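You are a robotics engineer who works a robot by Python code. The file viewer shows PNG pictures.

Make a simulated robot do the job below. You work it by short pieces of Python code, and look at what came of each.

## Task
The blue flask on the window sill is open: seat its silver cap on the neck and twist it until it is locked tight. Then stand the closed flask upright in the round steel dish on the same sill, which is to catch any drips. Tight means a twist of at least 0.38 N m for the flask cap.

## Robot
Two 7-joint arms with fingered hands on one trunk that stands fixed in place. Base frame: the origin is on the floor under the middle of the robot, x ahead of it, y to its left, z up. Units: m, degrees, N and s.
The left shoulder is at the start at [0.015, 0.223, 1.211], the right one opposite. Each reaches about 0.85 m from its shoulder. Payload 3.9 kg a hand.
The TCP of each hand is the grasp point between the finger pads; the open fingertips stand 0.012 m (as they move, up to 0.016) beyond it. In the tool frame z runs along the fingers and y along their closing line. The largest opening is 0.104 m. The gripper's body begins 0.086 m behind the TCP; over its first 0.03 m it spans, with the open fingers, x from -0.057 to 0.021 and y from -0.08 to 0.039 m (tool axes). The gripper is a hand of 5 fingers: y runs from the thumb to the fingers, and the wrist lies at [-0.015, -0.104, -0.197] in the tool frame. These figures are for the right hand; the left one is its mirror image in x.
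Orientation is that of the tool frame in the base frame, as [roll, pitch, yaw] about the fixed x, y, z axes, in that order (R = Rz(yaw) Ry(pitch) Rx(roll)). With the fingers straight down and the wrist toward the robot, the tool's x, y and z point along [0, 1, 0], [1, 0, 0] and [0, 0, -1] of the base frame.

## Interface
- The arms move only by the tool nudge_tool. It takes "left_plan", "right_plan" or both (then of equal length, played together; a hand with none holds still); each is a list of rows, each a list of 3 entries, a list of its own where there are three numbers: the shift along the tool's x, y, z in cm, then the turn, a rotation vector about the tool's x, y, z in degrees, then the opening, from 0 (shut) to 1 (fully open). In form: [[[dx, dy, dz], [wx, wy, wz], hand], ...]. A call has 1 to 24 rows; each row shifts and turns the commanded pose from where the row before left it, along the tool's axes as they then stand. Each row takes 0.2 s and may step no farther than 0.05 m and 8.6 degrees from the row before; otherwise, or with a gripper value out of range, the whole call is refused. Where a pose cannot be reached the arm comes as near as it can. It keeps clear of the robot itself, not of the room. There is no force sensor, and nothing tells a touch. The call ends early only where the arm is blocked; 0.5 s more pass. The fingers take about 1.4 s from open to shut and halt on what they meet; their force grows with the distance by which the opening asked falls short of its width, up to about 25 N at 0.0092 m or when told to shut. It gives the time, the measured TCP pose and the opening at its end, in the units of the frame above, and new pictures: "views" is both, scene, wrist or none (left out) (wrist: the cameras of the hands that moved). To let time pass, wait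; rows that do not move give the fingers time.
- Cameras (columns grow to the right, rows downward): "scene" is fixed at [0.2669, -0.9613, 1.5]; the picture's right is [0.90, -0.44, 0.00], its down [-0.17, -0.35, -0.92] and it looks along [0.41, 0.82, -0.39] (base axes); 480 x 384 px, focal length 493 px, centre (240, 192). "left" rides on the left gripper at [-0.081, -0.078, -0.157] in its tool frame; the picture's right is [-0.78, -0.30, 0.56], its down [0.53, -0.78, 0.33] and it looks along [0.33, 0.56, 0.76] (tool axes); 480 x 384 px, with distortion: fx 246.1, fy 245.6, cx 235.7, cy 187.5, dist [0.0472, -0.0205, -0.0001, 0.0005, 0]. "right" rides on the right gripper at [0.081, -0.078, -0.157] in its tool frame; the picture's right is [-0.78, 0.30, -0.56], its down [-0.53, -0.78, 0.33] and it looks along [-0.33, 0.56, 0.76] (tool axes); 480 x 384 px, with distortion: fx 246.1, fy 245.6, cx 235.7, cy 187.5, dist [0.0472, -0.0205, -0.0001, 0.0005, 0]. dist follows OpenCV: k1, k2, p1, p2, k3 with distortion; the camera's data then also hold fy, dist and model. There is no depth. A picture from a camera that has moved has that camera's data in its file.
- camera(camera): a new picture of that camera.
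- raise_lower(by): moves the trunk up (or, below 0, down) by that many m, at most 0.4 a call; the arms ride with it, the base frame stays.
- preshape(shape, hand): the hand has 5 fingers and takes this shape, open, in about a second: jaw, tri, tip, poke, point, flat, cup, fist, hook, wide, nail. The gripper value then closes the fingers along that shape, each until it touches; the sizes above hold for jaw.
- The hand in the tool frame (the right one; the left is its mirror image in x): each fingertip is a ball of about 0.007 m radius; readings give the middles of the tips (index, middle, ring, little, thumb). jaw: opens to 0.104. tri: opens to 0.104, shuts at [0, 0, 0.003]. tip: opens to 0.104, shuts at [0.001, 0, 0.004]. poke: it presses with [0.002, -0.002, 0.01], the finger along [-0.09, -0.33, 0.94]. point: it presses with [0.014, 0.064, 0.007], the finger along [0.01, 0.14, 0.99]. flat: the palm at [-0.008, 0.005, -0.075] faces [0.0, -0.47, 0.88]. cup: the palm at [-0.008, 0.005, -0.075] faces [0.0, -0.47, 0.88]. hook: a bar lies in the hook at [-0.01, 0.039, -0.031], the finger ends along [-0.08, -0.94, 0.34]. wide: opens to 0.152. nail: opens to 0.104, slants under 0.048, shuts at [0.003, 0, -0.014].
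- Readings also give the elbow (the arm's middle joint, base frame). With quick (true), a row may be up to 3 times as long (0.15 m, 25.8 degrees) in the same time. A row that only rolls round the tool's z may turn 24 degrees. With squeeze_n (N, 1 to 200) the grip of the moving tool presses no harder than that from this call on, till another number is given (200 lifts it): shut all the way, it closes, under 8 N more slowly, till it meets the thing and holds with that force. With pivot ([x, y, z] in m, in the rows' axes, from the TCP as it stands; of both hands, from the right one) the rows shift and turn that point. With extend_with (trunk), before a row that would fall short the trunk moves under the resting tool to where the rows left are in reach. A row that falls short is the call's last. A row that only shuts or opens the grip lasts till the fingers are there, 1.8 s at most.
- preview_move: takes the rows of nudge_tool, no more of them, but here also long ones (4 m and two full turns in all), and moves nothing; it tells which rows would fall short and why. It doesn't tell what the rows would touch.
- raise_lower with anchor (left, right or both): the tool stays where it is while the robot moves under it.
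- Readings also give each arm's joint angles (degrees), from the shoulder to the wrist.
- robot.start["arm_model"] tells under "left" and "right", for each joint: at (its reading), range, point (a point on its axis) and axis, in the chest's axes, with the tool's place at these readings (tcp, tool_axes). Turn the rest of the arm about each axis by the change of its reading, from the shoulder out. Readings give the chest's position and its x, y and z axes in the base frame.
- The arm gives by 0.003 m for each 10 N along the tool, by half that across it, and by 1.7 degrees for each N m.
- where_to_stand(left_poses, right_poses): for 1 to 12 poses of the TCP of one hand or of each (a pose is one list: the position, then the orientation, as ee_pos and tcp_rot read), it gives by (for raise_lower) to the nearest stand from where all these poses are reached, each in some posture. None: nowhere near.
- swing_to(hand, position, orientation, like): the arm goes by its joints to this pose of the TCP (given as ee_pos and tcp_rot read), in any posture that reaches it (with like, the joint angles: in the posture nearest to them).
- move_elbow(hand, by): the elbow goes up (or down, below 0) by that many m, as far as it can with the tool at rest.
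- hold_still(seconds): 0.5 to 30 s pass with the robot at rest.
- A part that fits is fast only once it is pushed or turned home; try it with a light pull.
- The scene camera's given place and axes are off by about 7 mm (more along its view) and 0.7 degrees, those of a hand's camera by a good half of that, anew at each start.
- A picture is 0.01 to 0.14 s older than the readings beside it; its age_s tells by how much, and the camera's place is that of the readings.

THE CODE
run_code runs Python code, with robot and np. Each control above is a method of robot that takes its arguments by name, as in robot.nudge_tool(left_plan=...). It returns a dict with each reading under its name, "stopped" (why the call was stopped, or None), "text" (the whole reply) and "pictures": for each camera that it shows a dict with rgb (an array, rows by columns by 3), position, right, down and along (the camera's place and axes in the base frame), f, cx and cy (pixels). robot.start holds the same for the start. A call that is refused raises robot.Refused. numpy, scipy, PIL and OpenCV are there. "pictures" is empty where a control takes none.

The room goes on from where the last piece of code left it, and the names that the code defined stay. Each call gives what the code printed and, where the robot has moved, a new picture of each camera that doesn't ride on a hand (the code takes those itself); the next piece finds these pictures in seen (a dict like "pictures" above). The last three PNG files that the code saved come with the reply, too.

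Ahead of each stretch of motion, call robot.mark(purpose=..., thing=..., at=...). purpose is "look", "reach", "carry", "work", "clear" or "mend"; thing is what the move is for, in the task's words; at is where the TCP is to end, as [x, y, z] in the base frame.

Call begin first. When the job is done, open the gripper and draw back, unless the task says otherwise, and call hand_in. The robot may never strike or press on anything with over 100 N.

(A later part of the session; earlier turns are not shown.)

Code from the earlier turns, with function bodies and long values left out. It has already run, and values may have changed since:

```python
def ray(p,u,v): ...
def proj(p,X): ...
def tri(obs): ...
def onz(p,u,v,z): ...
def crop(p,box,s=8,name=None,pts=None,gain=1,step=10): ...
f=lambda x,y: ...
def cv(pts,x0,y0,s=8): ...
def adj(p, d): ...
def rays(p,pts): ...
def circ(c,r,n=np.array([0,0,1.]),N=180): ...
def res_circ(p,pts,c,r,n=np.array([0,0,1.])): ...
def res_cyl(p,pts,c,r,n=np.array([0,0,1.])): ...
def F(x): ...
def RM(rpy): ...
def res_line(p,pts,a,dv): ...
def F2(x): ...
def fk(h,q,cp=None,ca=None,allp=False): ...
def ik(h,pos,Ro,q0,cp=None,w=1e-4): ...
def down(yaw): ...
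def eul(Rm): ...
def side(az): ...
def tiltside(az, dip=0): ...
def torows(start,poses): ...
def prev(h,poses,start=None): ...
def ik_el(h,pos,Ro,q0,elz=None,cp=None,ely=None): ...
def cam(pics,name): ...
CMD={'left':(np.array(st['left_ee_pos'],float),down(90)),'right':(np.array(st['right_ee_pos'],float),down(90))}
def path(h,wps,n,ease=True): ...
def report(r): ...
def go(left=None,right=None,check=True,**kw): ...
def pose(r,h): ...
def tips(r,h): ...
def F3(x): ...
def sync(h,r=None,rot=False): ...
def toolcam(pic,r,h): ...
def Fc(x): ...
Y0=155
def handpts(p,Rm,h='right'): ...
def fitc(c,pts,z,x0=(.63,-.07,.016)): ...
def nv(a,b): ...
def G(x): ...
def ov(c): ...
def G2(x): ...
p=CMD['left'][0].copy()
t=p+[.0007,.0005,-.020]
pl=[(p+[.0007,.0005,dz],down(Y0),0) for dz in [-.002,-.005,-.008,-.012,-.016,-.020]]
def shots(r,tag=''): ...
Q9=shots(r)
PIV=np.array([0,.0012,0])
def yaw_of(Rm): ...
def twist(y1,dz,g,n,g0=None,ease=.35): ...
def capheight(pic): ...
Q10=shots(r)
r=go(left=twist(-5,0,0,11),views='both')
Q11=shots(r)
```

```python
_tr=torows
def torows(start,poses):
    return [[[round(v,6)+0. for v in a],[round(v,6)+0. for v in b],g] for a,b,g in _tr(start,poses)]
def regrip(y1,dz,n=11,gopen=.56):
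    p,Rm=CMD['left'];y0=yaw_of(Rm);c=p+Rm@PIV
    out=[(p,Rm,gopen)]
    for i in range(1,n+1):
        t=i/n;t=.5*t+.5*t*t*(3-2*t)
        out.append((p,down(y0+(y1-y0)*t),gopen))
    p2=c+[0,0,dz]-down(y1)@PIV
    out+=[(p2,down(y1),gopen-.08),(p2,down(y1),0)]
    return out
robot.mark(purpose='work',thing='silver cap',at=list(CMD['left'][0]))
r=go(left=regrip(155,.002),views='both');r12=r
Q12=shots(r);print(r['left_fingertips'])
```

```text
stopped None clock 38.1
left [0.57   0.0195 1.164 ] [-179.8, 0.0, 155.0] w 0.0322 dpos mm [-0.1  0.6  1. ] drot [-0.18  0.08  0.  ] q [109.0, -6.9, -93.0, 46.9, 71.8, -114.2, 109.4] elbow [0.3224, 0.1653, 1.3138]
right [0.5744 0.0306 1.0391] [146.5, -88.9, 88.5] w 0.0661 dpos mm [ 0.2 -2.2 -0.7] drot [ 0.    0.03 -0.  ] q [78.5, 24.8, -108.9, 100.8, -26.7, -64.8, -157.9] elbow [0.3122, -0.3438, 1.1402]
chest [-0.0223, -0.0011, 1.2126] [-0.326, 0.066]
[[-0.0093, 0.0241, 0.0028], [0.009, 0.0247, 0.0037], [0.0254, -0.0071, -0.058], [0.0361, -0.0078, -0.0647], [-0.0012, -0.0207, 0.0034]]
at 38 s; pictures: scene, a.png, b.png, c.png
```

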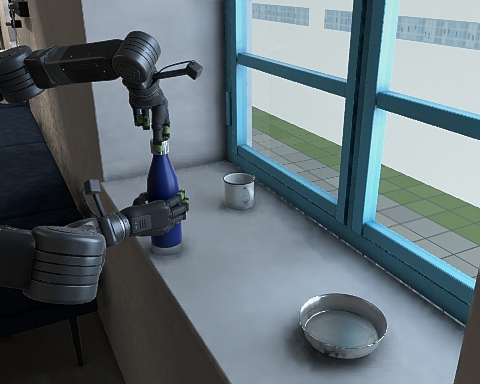

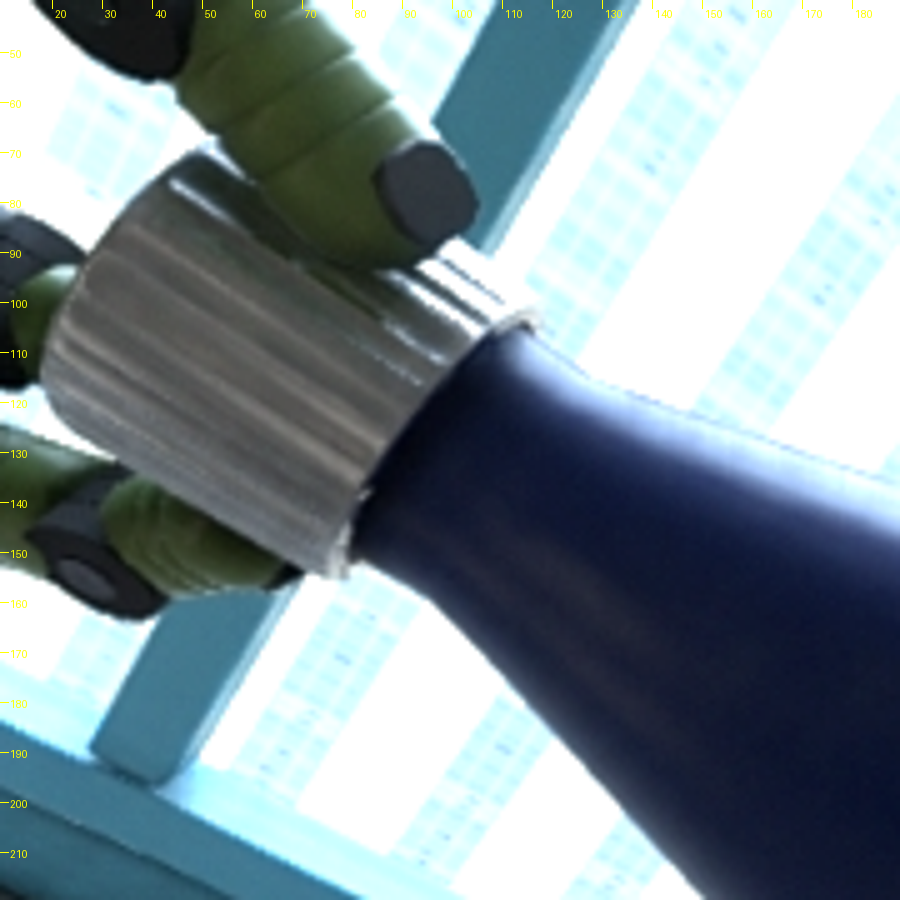

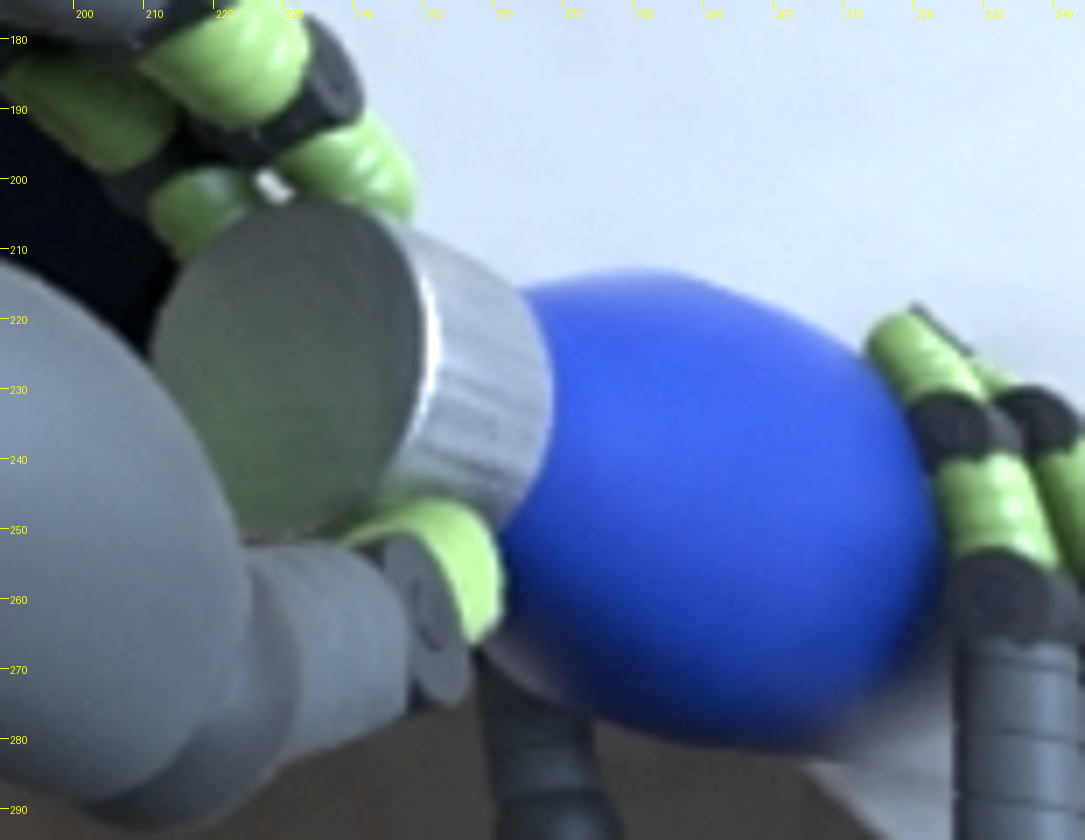

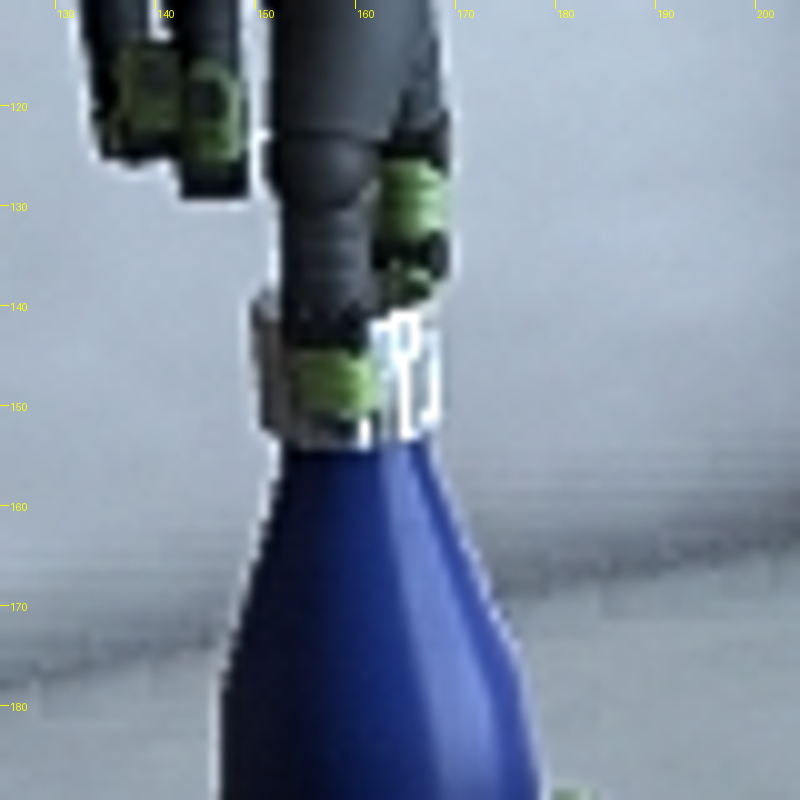

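```python
PIV=np.array([-.0004,.0026,0])
robot.mark(purpose='work',thing='silver cap',at=list(CMD['left'][0]))
r=go(left=twist(45,-.0025,0,15),views='both');r13=r
Q13=shots(r);print(r['left_fingertips'],r['right_fingertips'])
```

```text
stopped None clock 41.5
left [0.5706 0.0243 1.1631] [179.8, 0.1, 44.9] w 0.0285 dpos mm [0.6 1.1 2.6] drot [-0.21 -0.07 -0.1 ] q [100.8, 22.7, -78.3, 75.1, 89.4, -70.3, 9.0] elbow [0.3203, 0.3344, 1.2697]
right [0.5757 0.0324 1.0391] [132.4, -88.5, 102.4] w 0.0661 dpos mm [ 1.5 -0.4 -0.7] drot [-0.36 -0.33 -0.2 ] q [78.6, 24.7, -108.9, 100.6, -26.7, -64.9, -158.1] elbow [0.3112, -0.3432, 1.1424]
chest [-0.0245, -0.0002, 1.2135] [-0.326, 0.066]
[[-0.0099, 0.0225, 0.0036], [0.0089, 0.0245, 0.0034], [0.0253, -0.0044, -0.0661], [0.0371, -0.0063, -0.0702], [-0.0014, -0.0217, 0.0032]] [[0.0056, 0.0404, 0.0051], [-0.0104, 0.0404, 0.0033], [-0.0268, 0.0416, 0.0001], [-0.0419, 0.0446, -0.0128], [0.0019, -0.0349, 0.0037]]
at 42 s; pictures: scene, a.png, b.png, c.png
```

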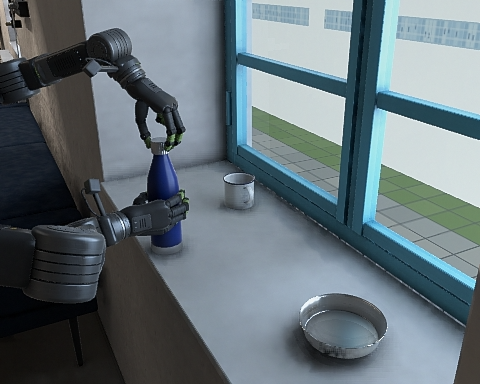

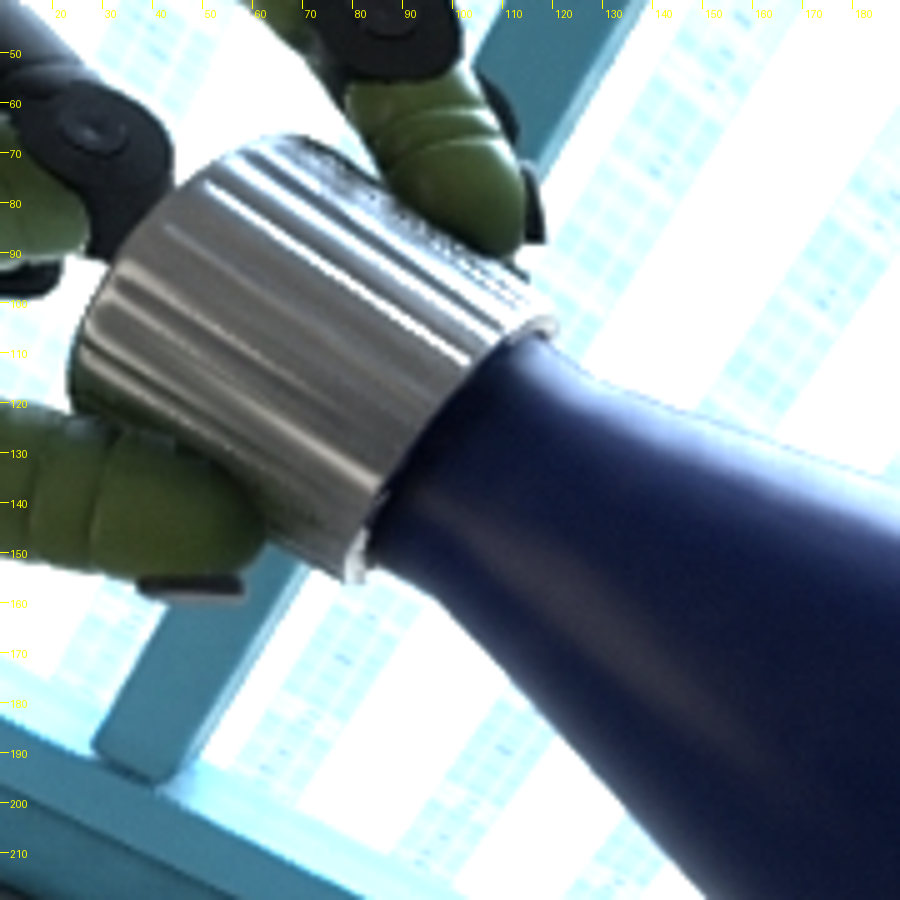

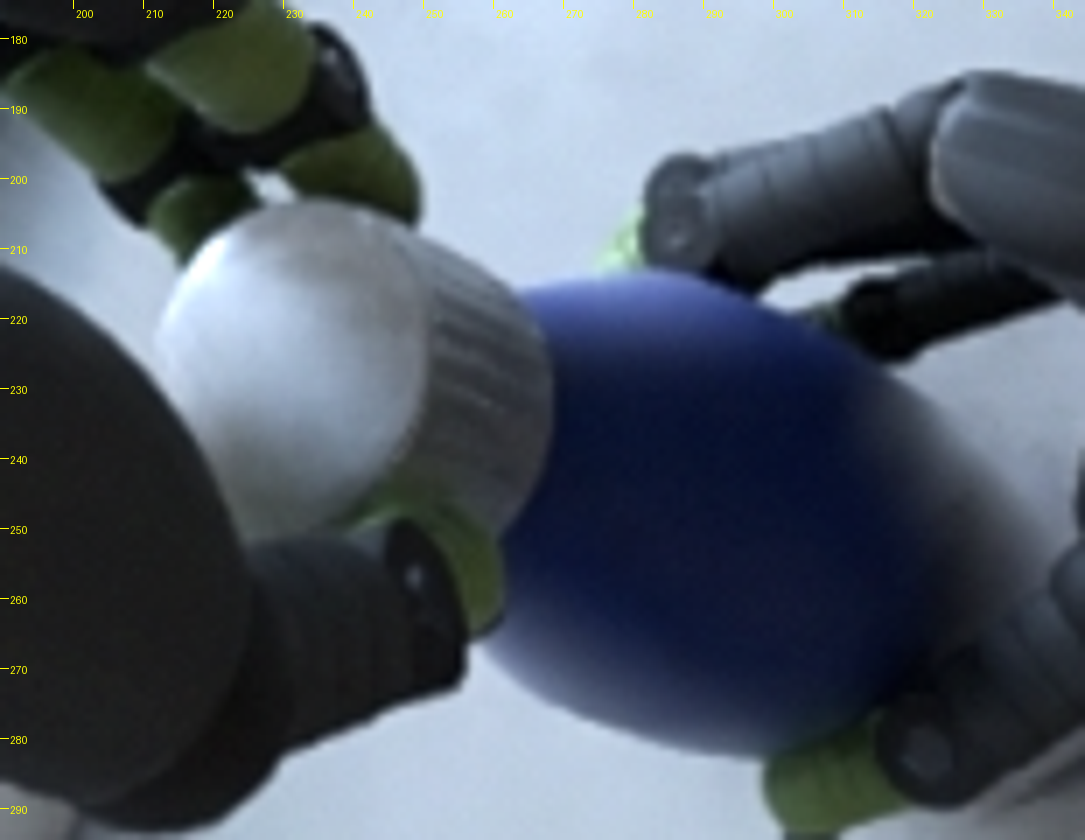

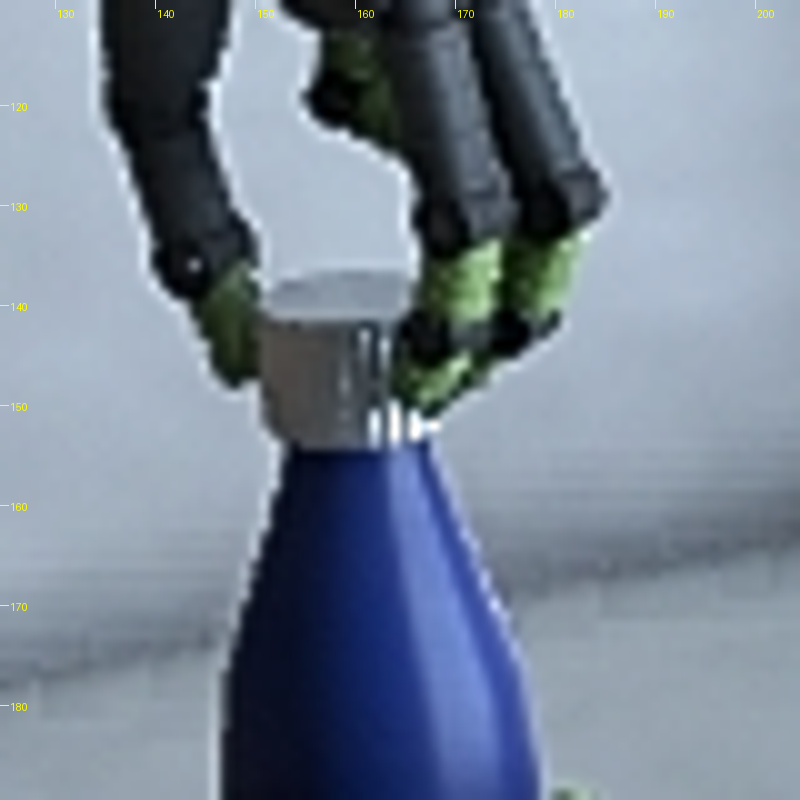

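```python
robot.mark(purpose='work',thing='silver cap',at=list(CMD['left'][0]))
r=go(left=twist(-8,-.0007,0,8),views='both');r14=r
Q14=shots(r);print(r['left_fingertips'],r['right_fingertips'])
```

```text
stopped None clock 43.5
left [0.5728 0.0236 1.1615] [179.6, 0.0, -8.2] w 0.0284 dpos mm [ 0.5 -0.   1.7] drot [-0.4   0.06 -0.2 ] q [98.1, 7.0, -66.2, 36.5, 108.7, -94.6, -62.4] elbow [0.339, 0.246, 1.2608]
right [0.5755 0.0329 1.0395] [148.8, -88.9, 86.2] w 0.0661 dpos mm [ 1.3  0.1 -0.3] drot [ 0.    0.07 -0.  ] q [78.6, 24.7, -108.8, 100.6, -26.5, -64.7, -157.9] elbow [0.3112, -0.3432, 1.1424]
chest [-0.0229, -0.0012, 1.2122] [-0.326, 0.066]
[[-0.0099, 0.0225, 0.0036], [0.0089, 0.0245, 0.0034], [0.0253, -0.0044, -0.0661], [0.0371, -0.0063, -0.0702], [-0.0014, -0.0217, 0.0032]] [[0.0059, 0.041, 0.0052], [-0.0102, 0.0396, 0.0031], [-0.0275, 0.0422, 0.0003], [-0.0416, 0.0448, -0.0127], [0.0019, -0.0349, 0.0037]]
at 44 s; pictures: scene, a.png, b.png, c.png
```

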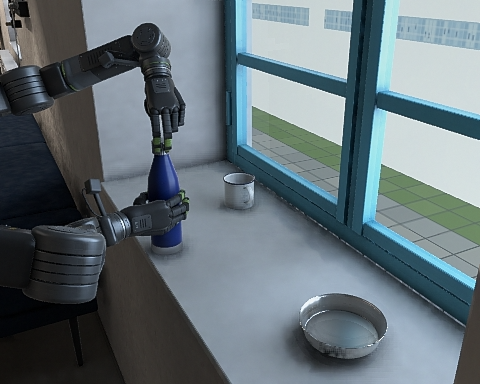

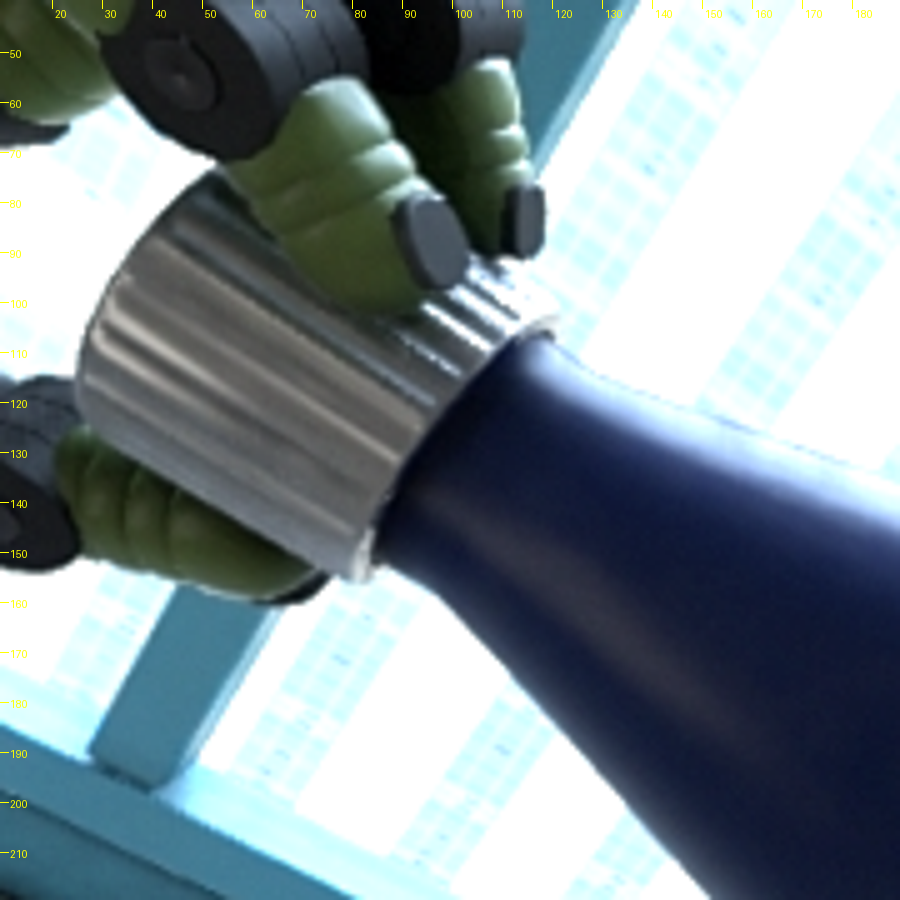

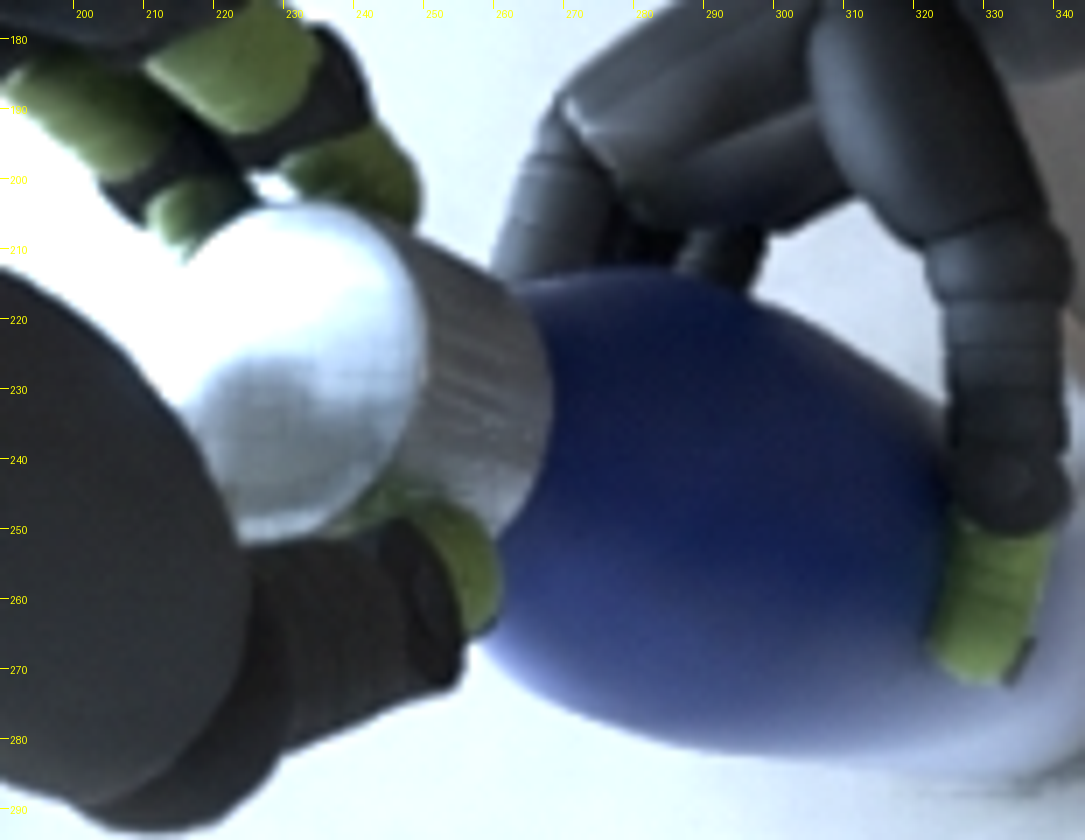

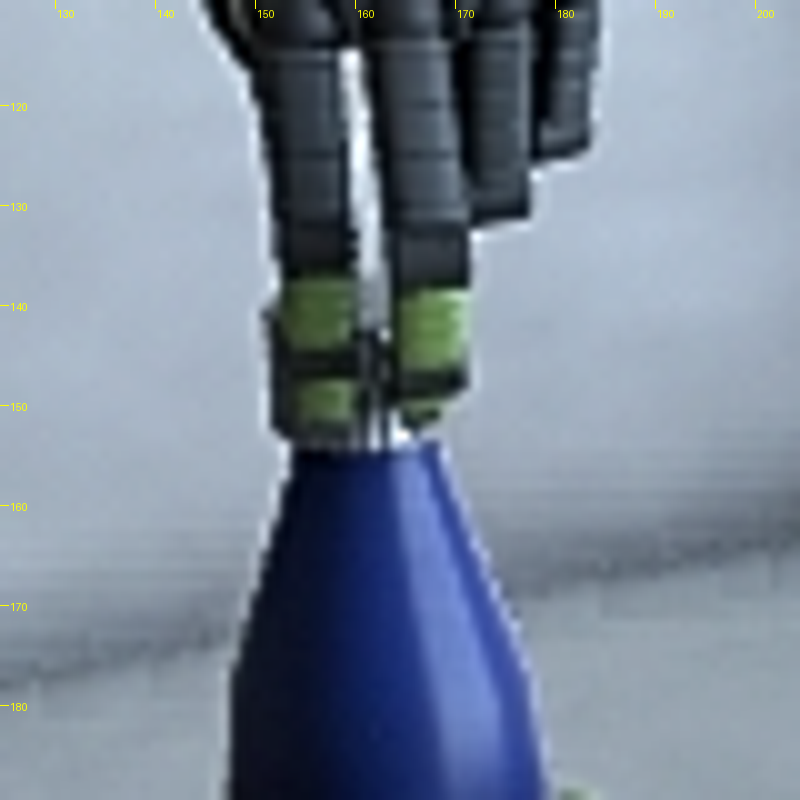

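```python
from scipy.ndimage import map_coordinates
def capgap(Q):
    a=Q['right']['rgb'].astype(float)
    red=a[...,0]
    ax=np.array([.85,.53]);ax/=np.linalg.norm(ax);la=np.array([ax[1],-ax[0]])
    o=np.array([97.,124.])
    res=[]
    for k in np.arange(-8,9,1.):
        s=np.arange(-14,14,.1);pts=o+la*k+np.outer(s,ax)
        v=map_coordinates(red,[pts[:,1],pts[:,0]],order=3)
        g=np.gradient(v);res.append(s[g.argmin()])
    # reference: both shoulder edges, 45 px further down the axis
    ed=[]
    for sg in (1,-1):
        e=[]
        for d in np.arange(35,60,2.):
            s=np.arange(18,50,.1);pts=o+ax*d+np.outer(s*sg,la)
            v=map_coordinates(a[...,1],[pts[:,1],pts[:,0]],order=1)
            e.append(s[np.gradient(v).argmax()])
        ed.append(np.median(e))
    return round(float(np.median(res)),2),np.round(ed,2)
for n,Q in [(0,Q9),(80,Q10),(160,Q11),(160,Q12),(270,Q13),(323,Q14)]: print(n,capgap(Q))
robot.mark(purpose='work',thing='silver cap',at=list(CMD['left'][0]))
PIVold=PIV.copy()
pl=regrip(155,.001)
c=CMD['left'][0]+CMD['left'][1]@PIV
p2=c+[0,0,.001]-down(155)@np.array([-.0004,.0015,0]);pl[-2]=(p2,down(155),.48);pl[-1]=(p2,down(155),0)
r=go(left=pl,views='both');r15=r
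Q15=shots(r);print(r['left_fingertips'],capgap(Q15))
```

```text
0 (-7.1, array([26.6, 38.9]))
80 (-5.8, array([26.6, 39.1]))
160 (-3.7, array([26.8, 39.1]))
160 (-4.7, array([27.1, 38.9]))
270 (-1.5, array([27.5, 38. ]))
323 (-0.4, array([29.2, 37.5]))
stopped None clock 49.0
left [0.571  0.02   1.1609] [179.9, -0.1, 154.9] w 0.0303 dpos mm [0.4 0.1 0.1] drot [ 0.13  0.05 -0.1 ] q [110.2, -7.1, -94.8, 46.5, 73.5, -113.5, 109.1] elbow [0.322, 0.1624, 1.3126]
right [0.575  0.0322 1.0387] [136.2, -89.0, 98.8] w 0.066 dpos mm [ 0.8 -0.6 -1.1] drot [ 0.11 -0.15  0.  ] q [79.1, 25.0, -108.7, 101.4, -26.1, -65.0, -158.4] elbow [0.311, -0.3418, 1.1392]
chest [-0.0226, -0.0018, 1.2077] [-0.326, 0.066]
[[-0.0089, 0.0205, 0.0043], [0.0086, 0.0232, 0.0042], [0.0249, -0.0067, -0.0596], [0.0352, -0.0069, -0.0662], [-0.0018, -0.0232, 0.0033]] (-0.2, array([27.9, 38. ]))
at 49 s; pictures: scene, a.png, b.png, c.png
```

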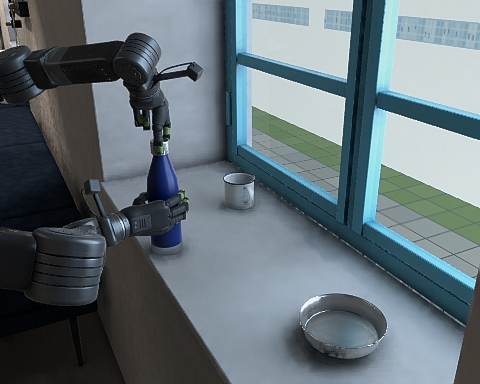

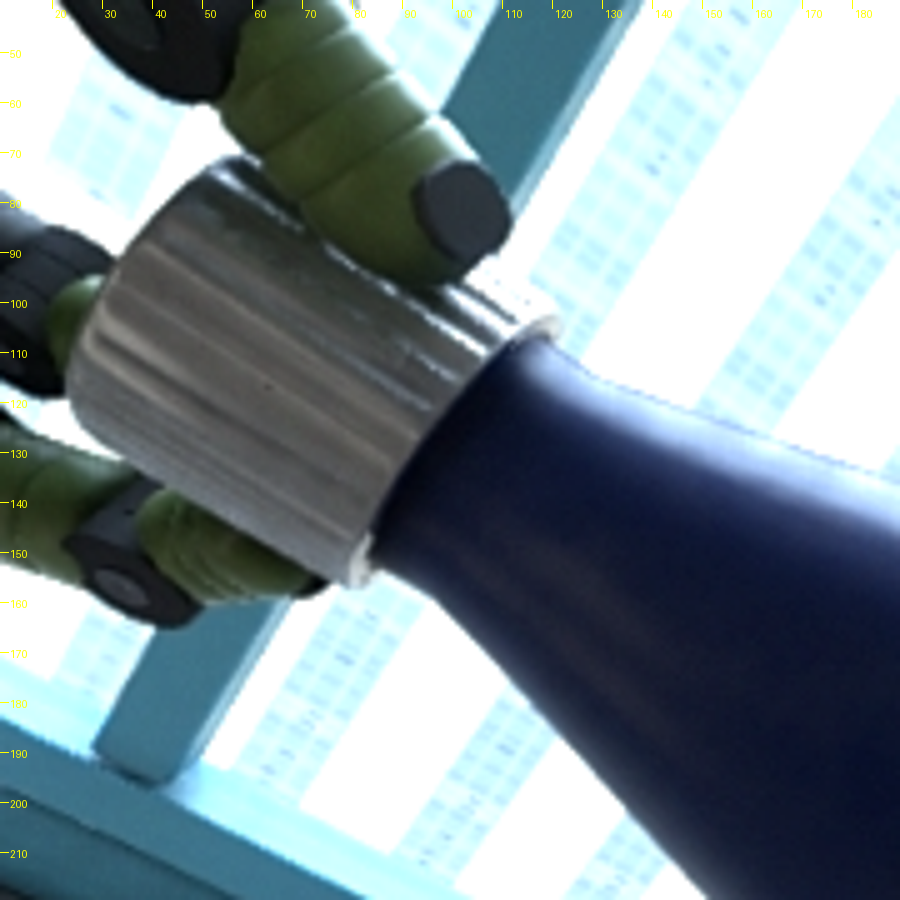

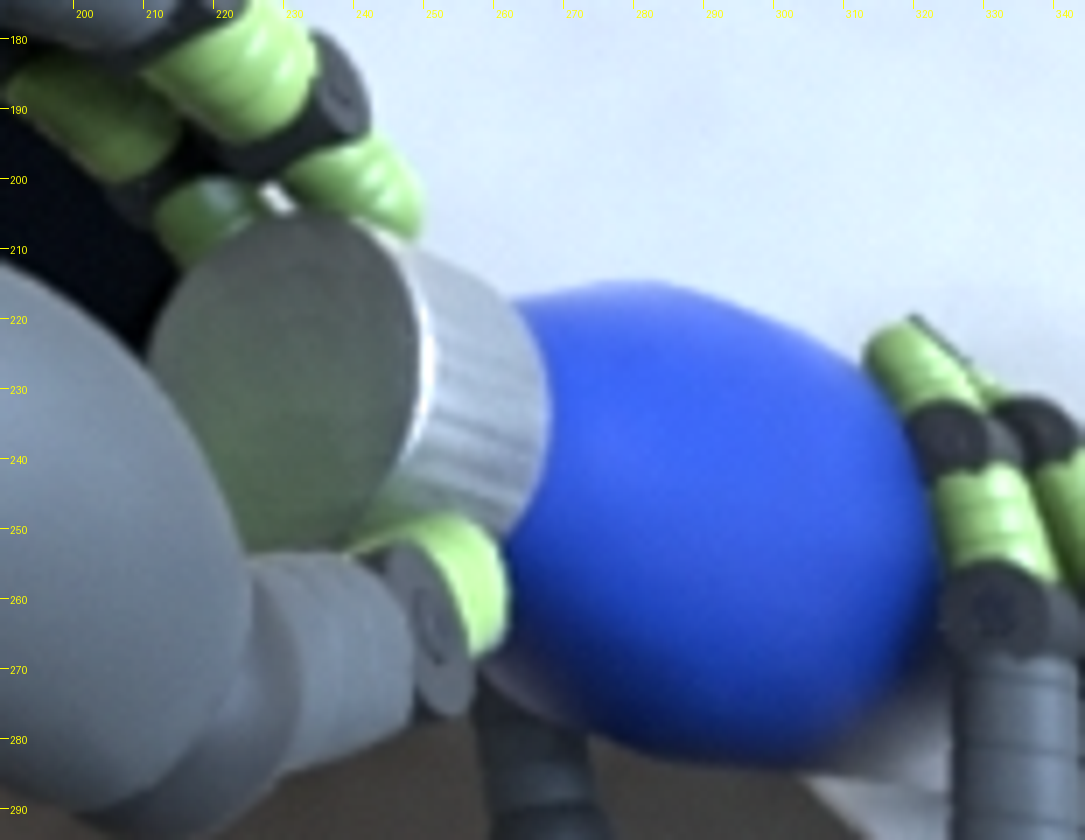

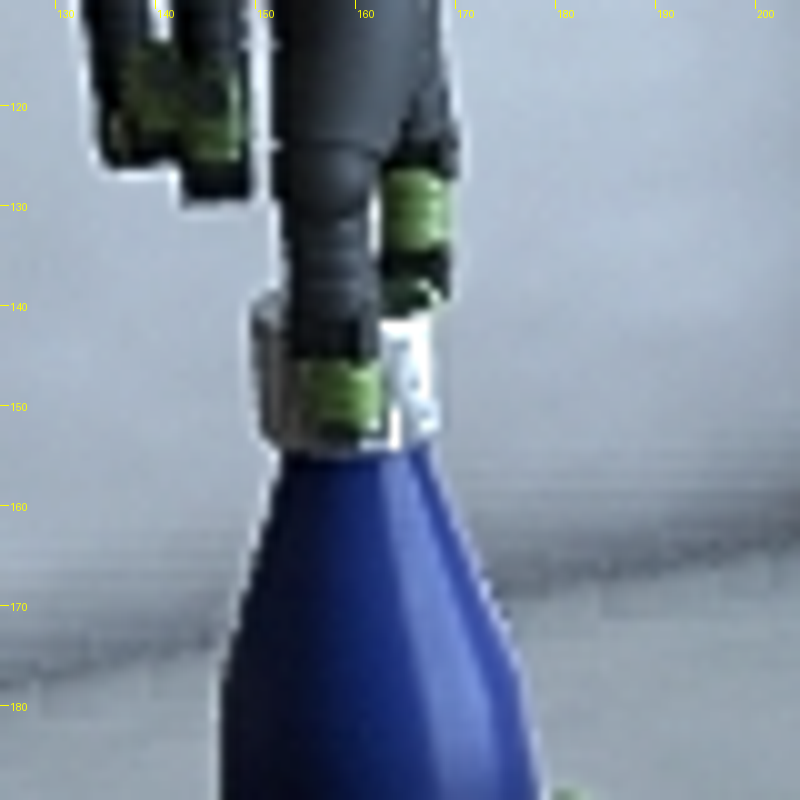

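```python
PIV=np.array([-.0004,.0012,0])
robot.mark(purpose='work',thing='silver cap',at=list(CMD['left'][0]))
r=go(left=twist(75,-.0018,0,11),views='both');r16=r
Q16=shots(r);print(r['left_fingertips'],r['right_fingertips'],capgap(Q16))
```

```text
stopped None clock 51.7
left [0.5711 0.0195 1.1608] [-179.9, 0.0, 75.0] w 0.0284 dpos mm [ 0.7 -2.   1.8] drot [0.03 0.1  0.  ] q [107.1, 20.0, -87.1, 80.6, 76.5, -75.2, 48.3] elbow [0.3176, 0.3162, 1.2985]
right [0.5747 0.0331 1.0396] [137.5, -88.8, 97.5] w 0.0656 dpos mm [ 0.5  0.3 -0.2] drot [-0.09 -0.16  0.  ] q [78.8, 24.7, -108.8, 100.9, -26.5, -64.9, -158.1] elbow [0.3143, -0.3427, 1.1409]
chest [-0.0238, 0.0001, 1.2107] [-0.326, 0.066]
[[-0.0089, 0.0205, 0.0043], [0.0086, 0.0232, 0.0042], [0.0258, -0.0036, -0.0659], [0.0372, -0.005, -0.0712], [-0.0018, -0.0232, 0.0033]] [[0.007, 0.0408, 0.0051], [-0.0109, 0.0397, 0.0032], [-0.0267, 0.0423, -0.0014], [-0.0415, 0.0441, -0.0131], [0.0009, -0.0351, 0.0028]] (1.3, array([28.3, 37.9]))
at 52 s; pictures: scene, a.png, b.png, c.png
```

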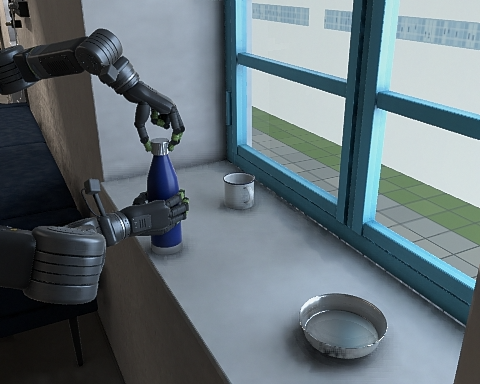

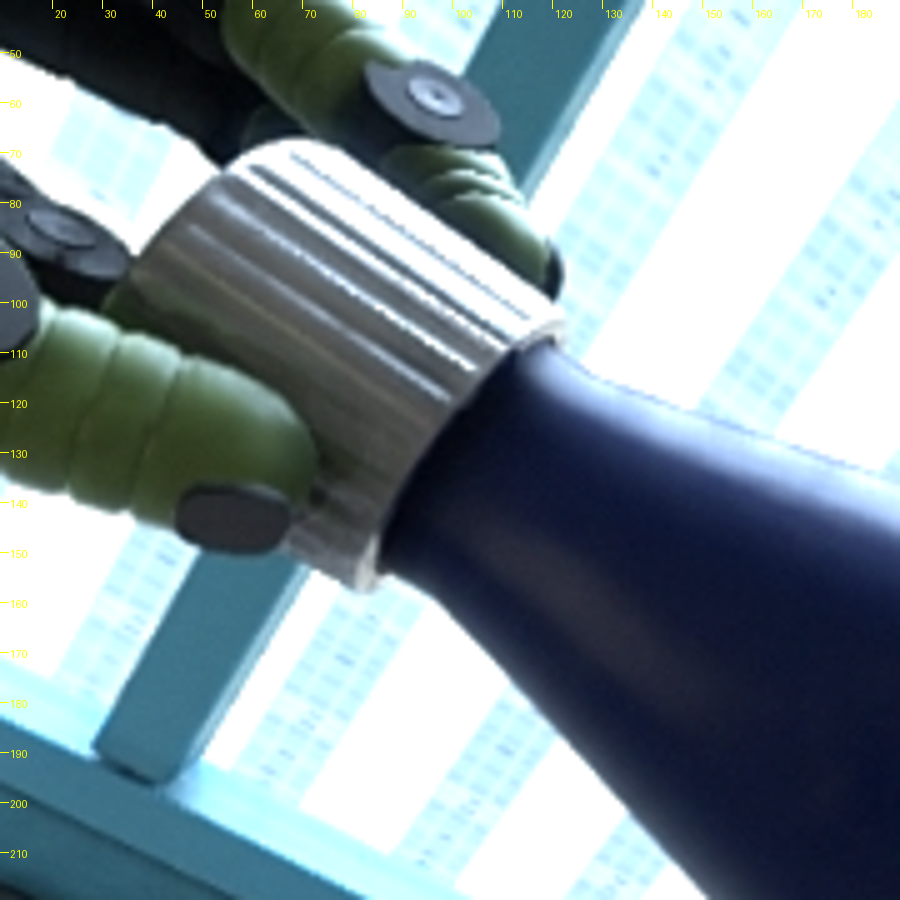

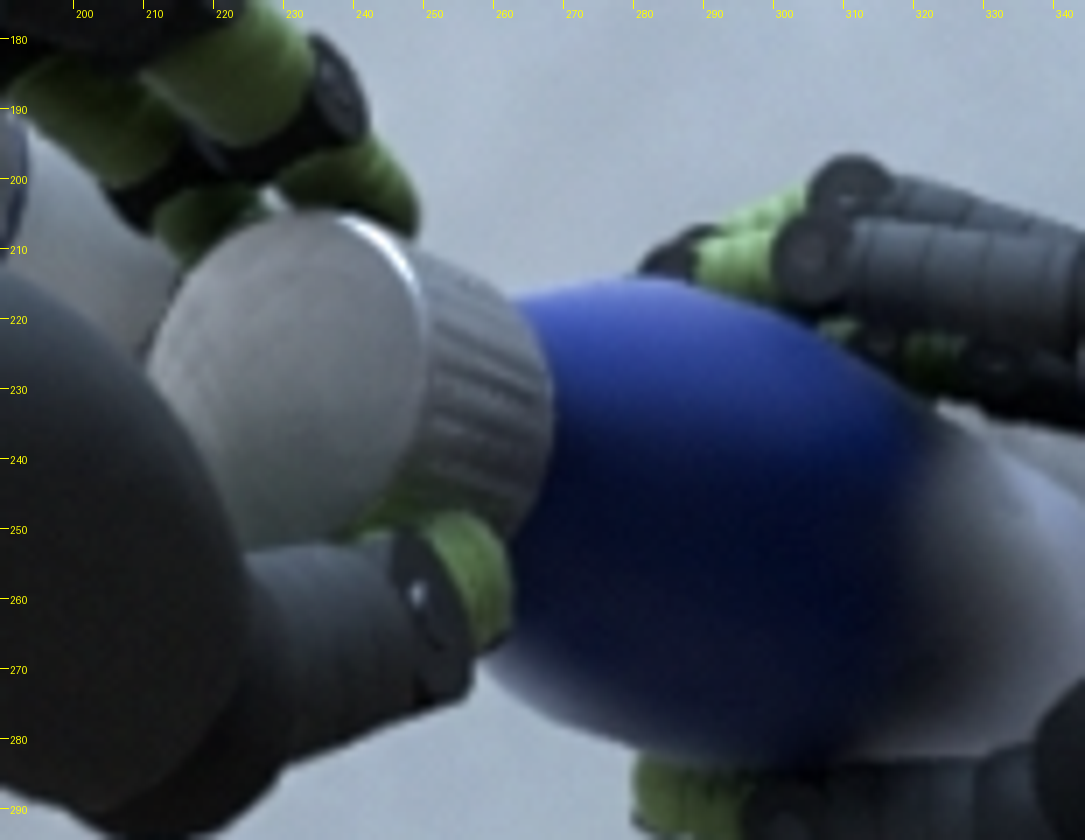

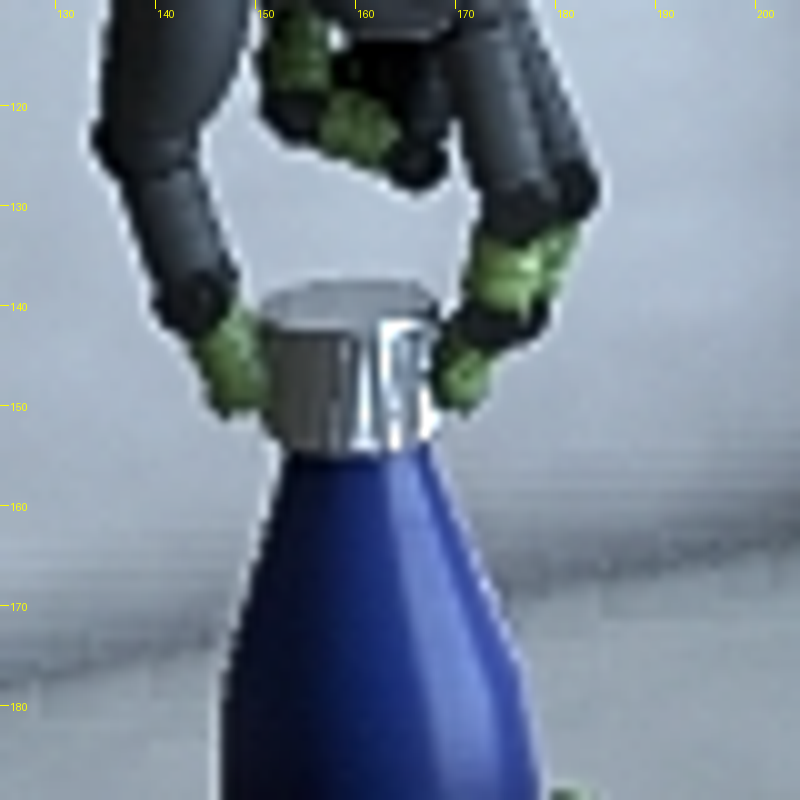

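```python
robot.mark(purpose='work',thing='silver cap',at=list(CMD['left'][0]))
r=go(left=twist(-8,-.001,0,11),views='both');r17=r
Q17=shots(r);print(r['left_fingertips'],r['right_fingertips'],capgap(Q17))
```

```text
stopped None clock 54.4
left [0.5729 0.0226 1.1597] [179.6, -0.1, -7.8] w 0.028 dpos mm [0.9 0.7 1.7] drot [-0.41 -0.04  0.2 ] q [97.5, 7.4, -67.1, 37.5, 109.3, -93.5, -61.8] elbow [0.3382, 0.246, 1.2624]
right [0.575  0.0311 1.039 ] [145.0, -89.0, 90.0] w 0.0683 dpos mm [ 0.8 -1.7 -0.8] drot [ 0.1 -0.  -0. ] q [78.2, 24.6, -109.0, 100.2, -27.0, -64.6, -157.6] elbow [0.3104, -0.3435, 1.1435]
chest [-0.0222, -0.0012, 1.2158] [-0.326, 0.066]
[[-0.0089, 0.0205, 0.0043], [0.0086, 0.0232, 0.0042], [0.0259, -0.0053, -0.0641], [0.0372, -0.005, -0.0712], [0.0001, -0.023, 0.0028]] [[0.007, 0.0408, 0.0051], [-0.011, 0.0402, 0.0039], [-0.0267, 0.0423, -0.0014], [-0.0419, 0.0452, -0.0137], [0.0014, -0.0355, 0.0047]] (3.4, array([29.2, 37.4]))
at 54 s; pictures: scene, a.png, b.png, c.png
```

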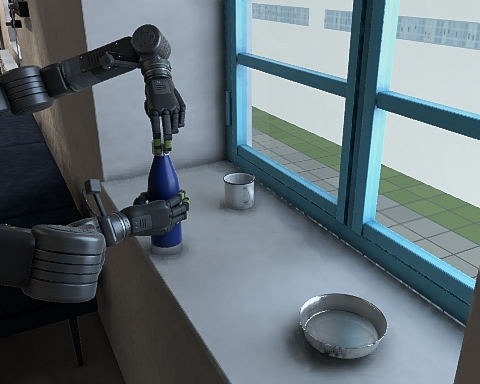

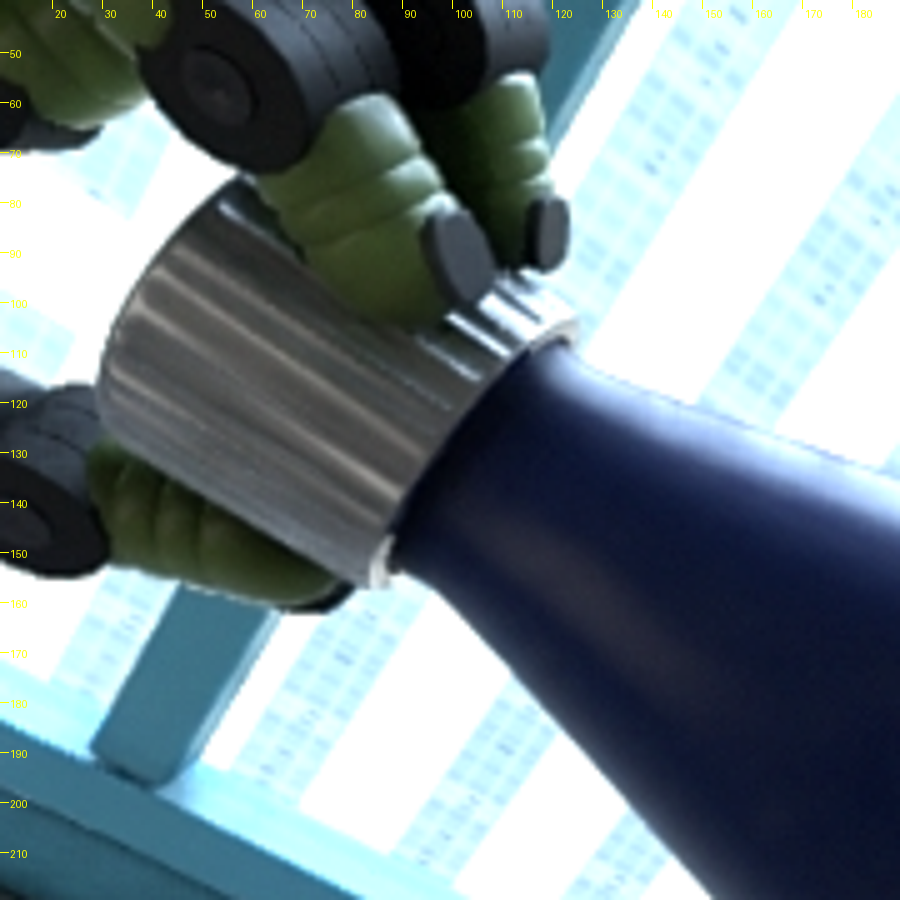

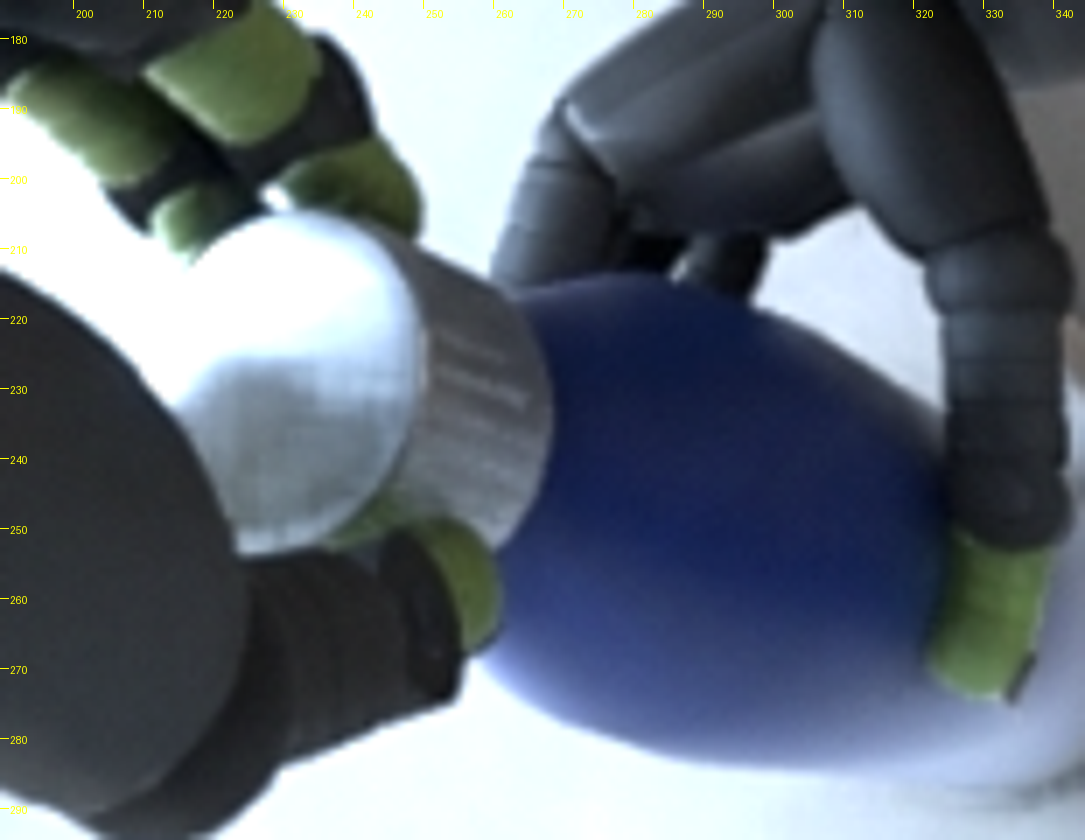

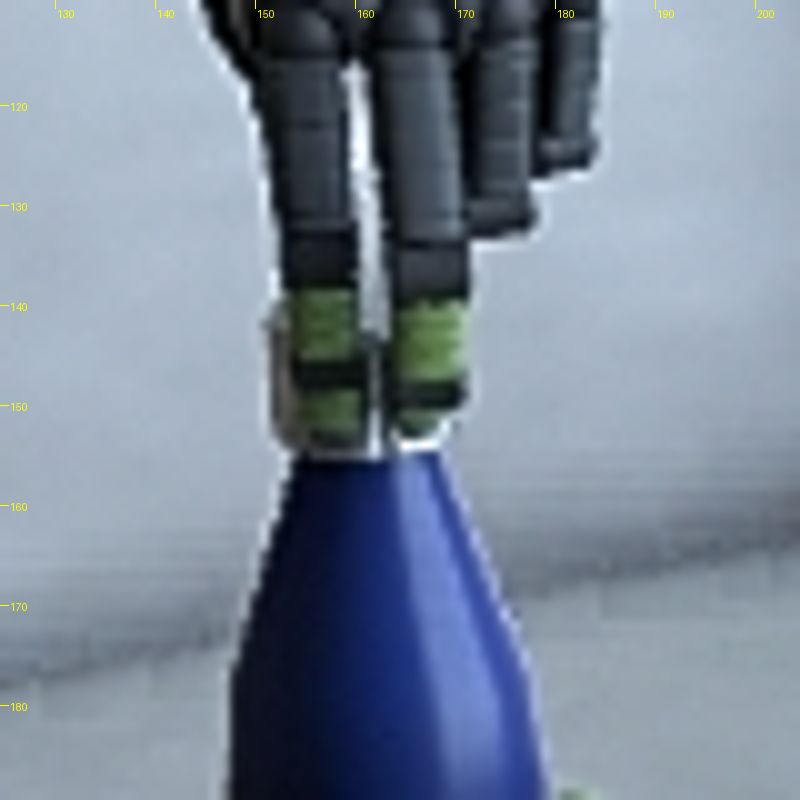

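```python
robot.mark(purpose='work',thing='silver cap',at=list(CMD['left'][0]))
r=go(left=regrip(155,.001),views='wrist');r18=r
print(r['left_fingertips'])
Q18=shots(r);print(capgap(Q18))
r=go(left=twist(75,-.0018,0,11),views='both');r19=r
Q19=shots(r);print(r['left_fingertips'],r['right_fingertips'],capgap(Q19))
```

```text
stopped None clock 59.8
left [0.5721 0.0197 1.1593] [-179.9, 0.1, 155.0] w 0.0313 dpos mm [ 1.5 -0.2  0.3] drot [-0.13 -0.05 -0.  ] q [108.9, -6.7, -94.7, 47.5, 73.1, -113.0, 110.2] elbow [0.3239, 0.1661, 1.3127]
right [0.5742 0.0324 1.0387] [133.9, -88.9, 101.3] w 0.0682 dpos mm [ 0.  -0.4 -1.1] drot [ 0.02 -0.21  0.2 ] q [78.1, 24.6, -109.1, 100.3, -27.3, -64.8, -157.6] elbow [0.3104, -0.3435, 1.1435]
chest [-0.0223, -0.0013, 1.2161] [-0.33, 0.061]
[[-0.0087, 0.0213, 0.0041], [0.0086, 0.0231, 0.0036], [0.0251, -0.0074, -0.0607], [0.0362, -0.0065, -0.0671], [0.0001, -0.023, 0.0028]]
(3.6, array([29.1, 37.9]))
stopped None clock 62.5
left [0.5699 0.0218 1.1585] [-180.0, -0.3, 75.7] w 0.0294 dpos mm [-0.5  0.3  1.3] drot [ 0.29 -0.08  0.7 ] q [105.9, 20.2, -87.5, 81.5, 75.1, -75.0, 49.8] elbow [0.3175, 0.3165, 1.3015]
right [0.5747 0.0325 1.0386] [136.5, -88.8, 97.8] w 0.0663 dpos mm [ 0.5 -0.3 -1.2] drot [-0.09 -0.18 -0.7 ] q [77.6, 24.0, -109.0, 99.6, -27.1, -65.6, -157.7] elbow [0.3135, -0.3389, 1.1428]
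chest [-0.0241, 0.0003, 1.2198] [-0.33, 0.061]
[[-0.0069, 0.0231, 0.0038], [0.0096, 0.0192, 0.0022], [0.0249, -0.0061, -0.0656], [0.0368, -0.0061, -0.0698], [-0.0095, -0.0214, 0.0021]] [[0.0064, 0.04, 0.0049], [-0.0099, 0.0398, 0.0034], [-0.0264, 0.0407, 0.0004], [-0.0414, 0.0465, -0.014], [0.0, -0.0337, 0.0042]] (4.7, array([31.4, 35.4]))
at 63 s; pictures: scene, a.png, b.png, c.png
```

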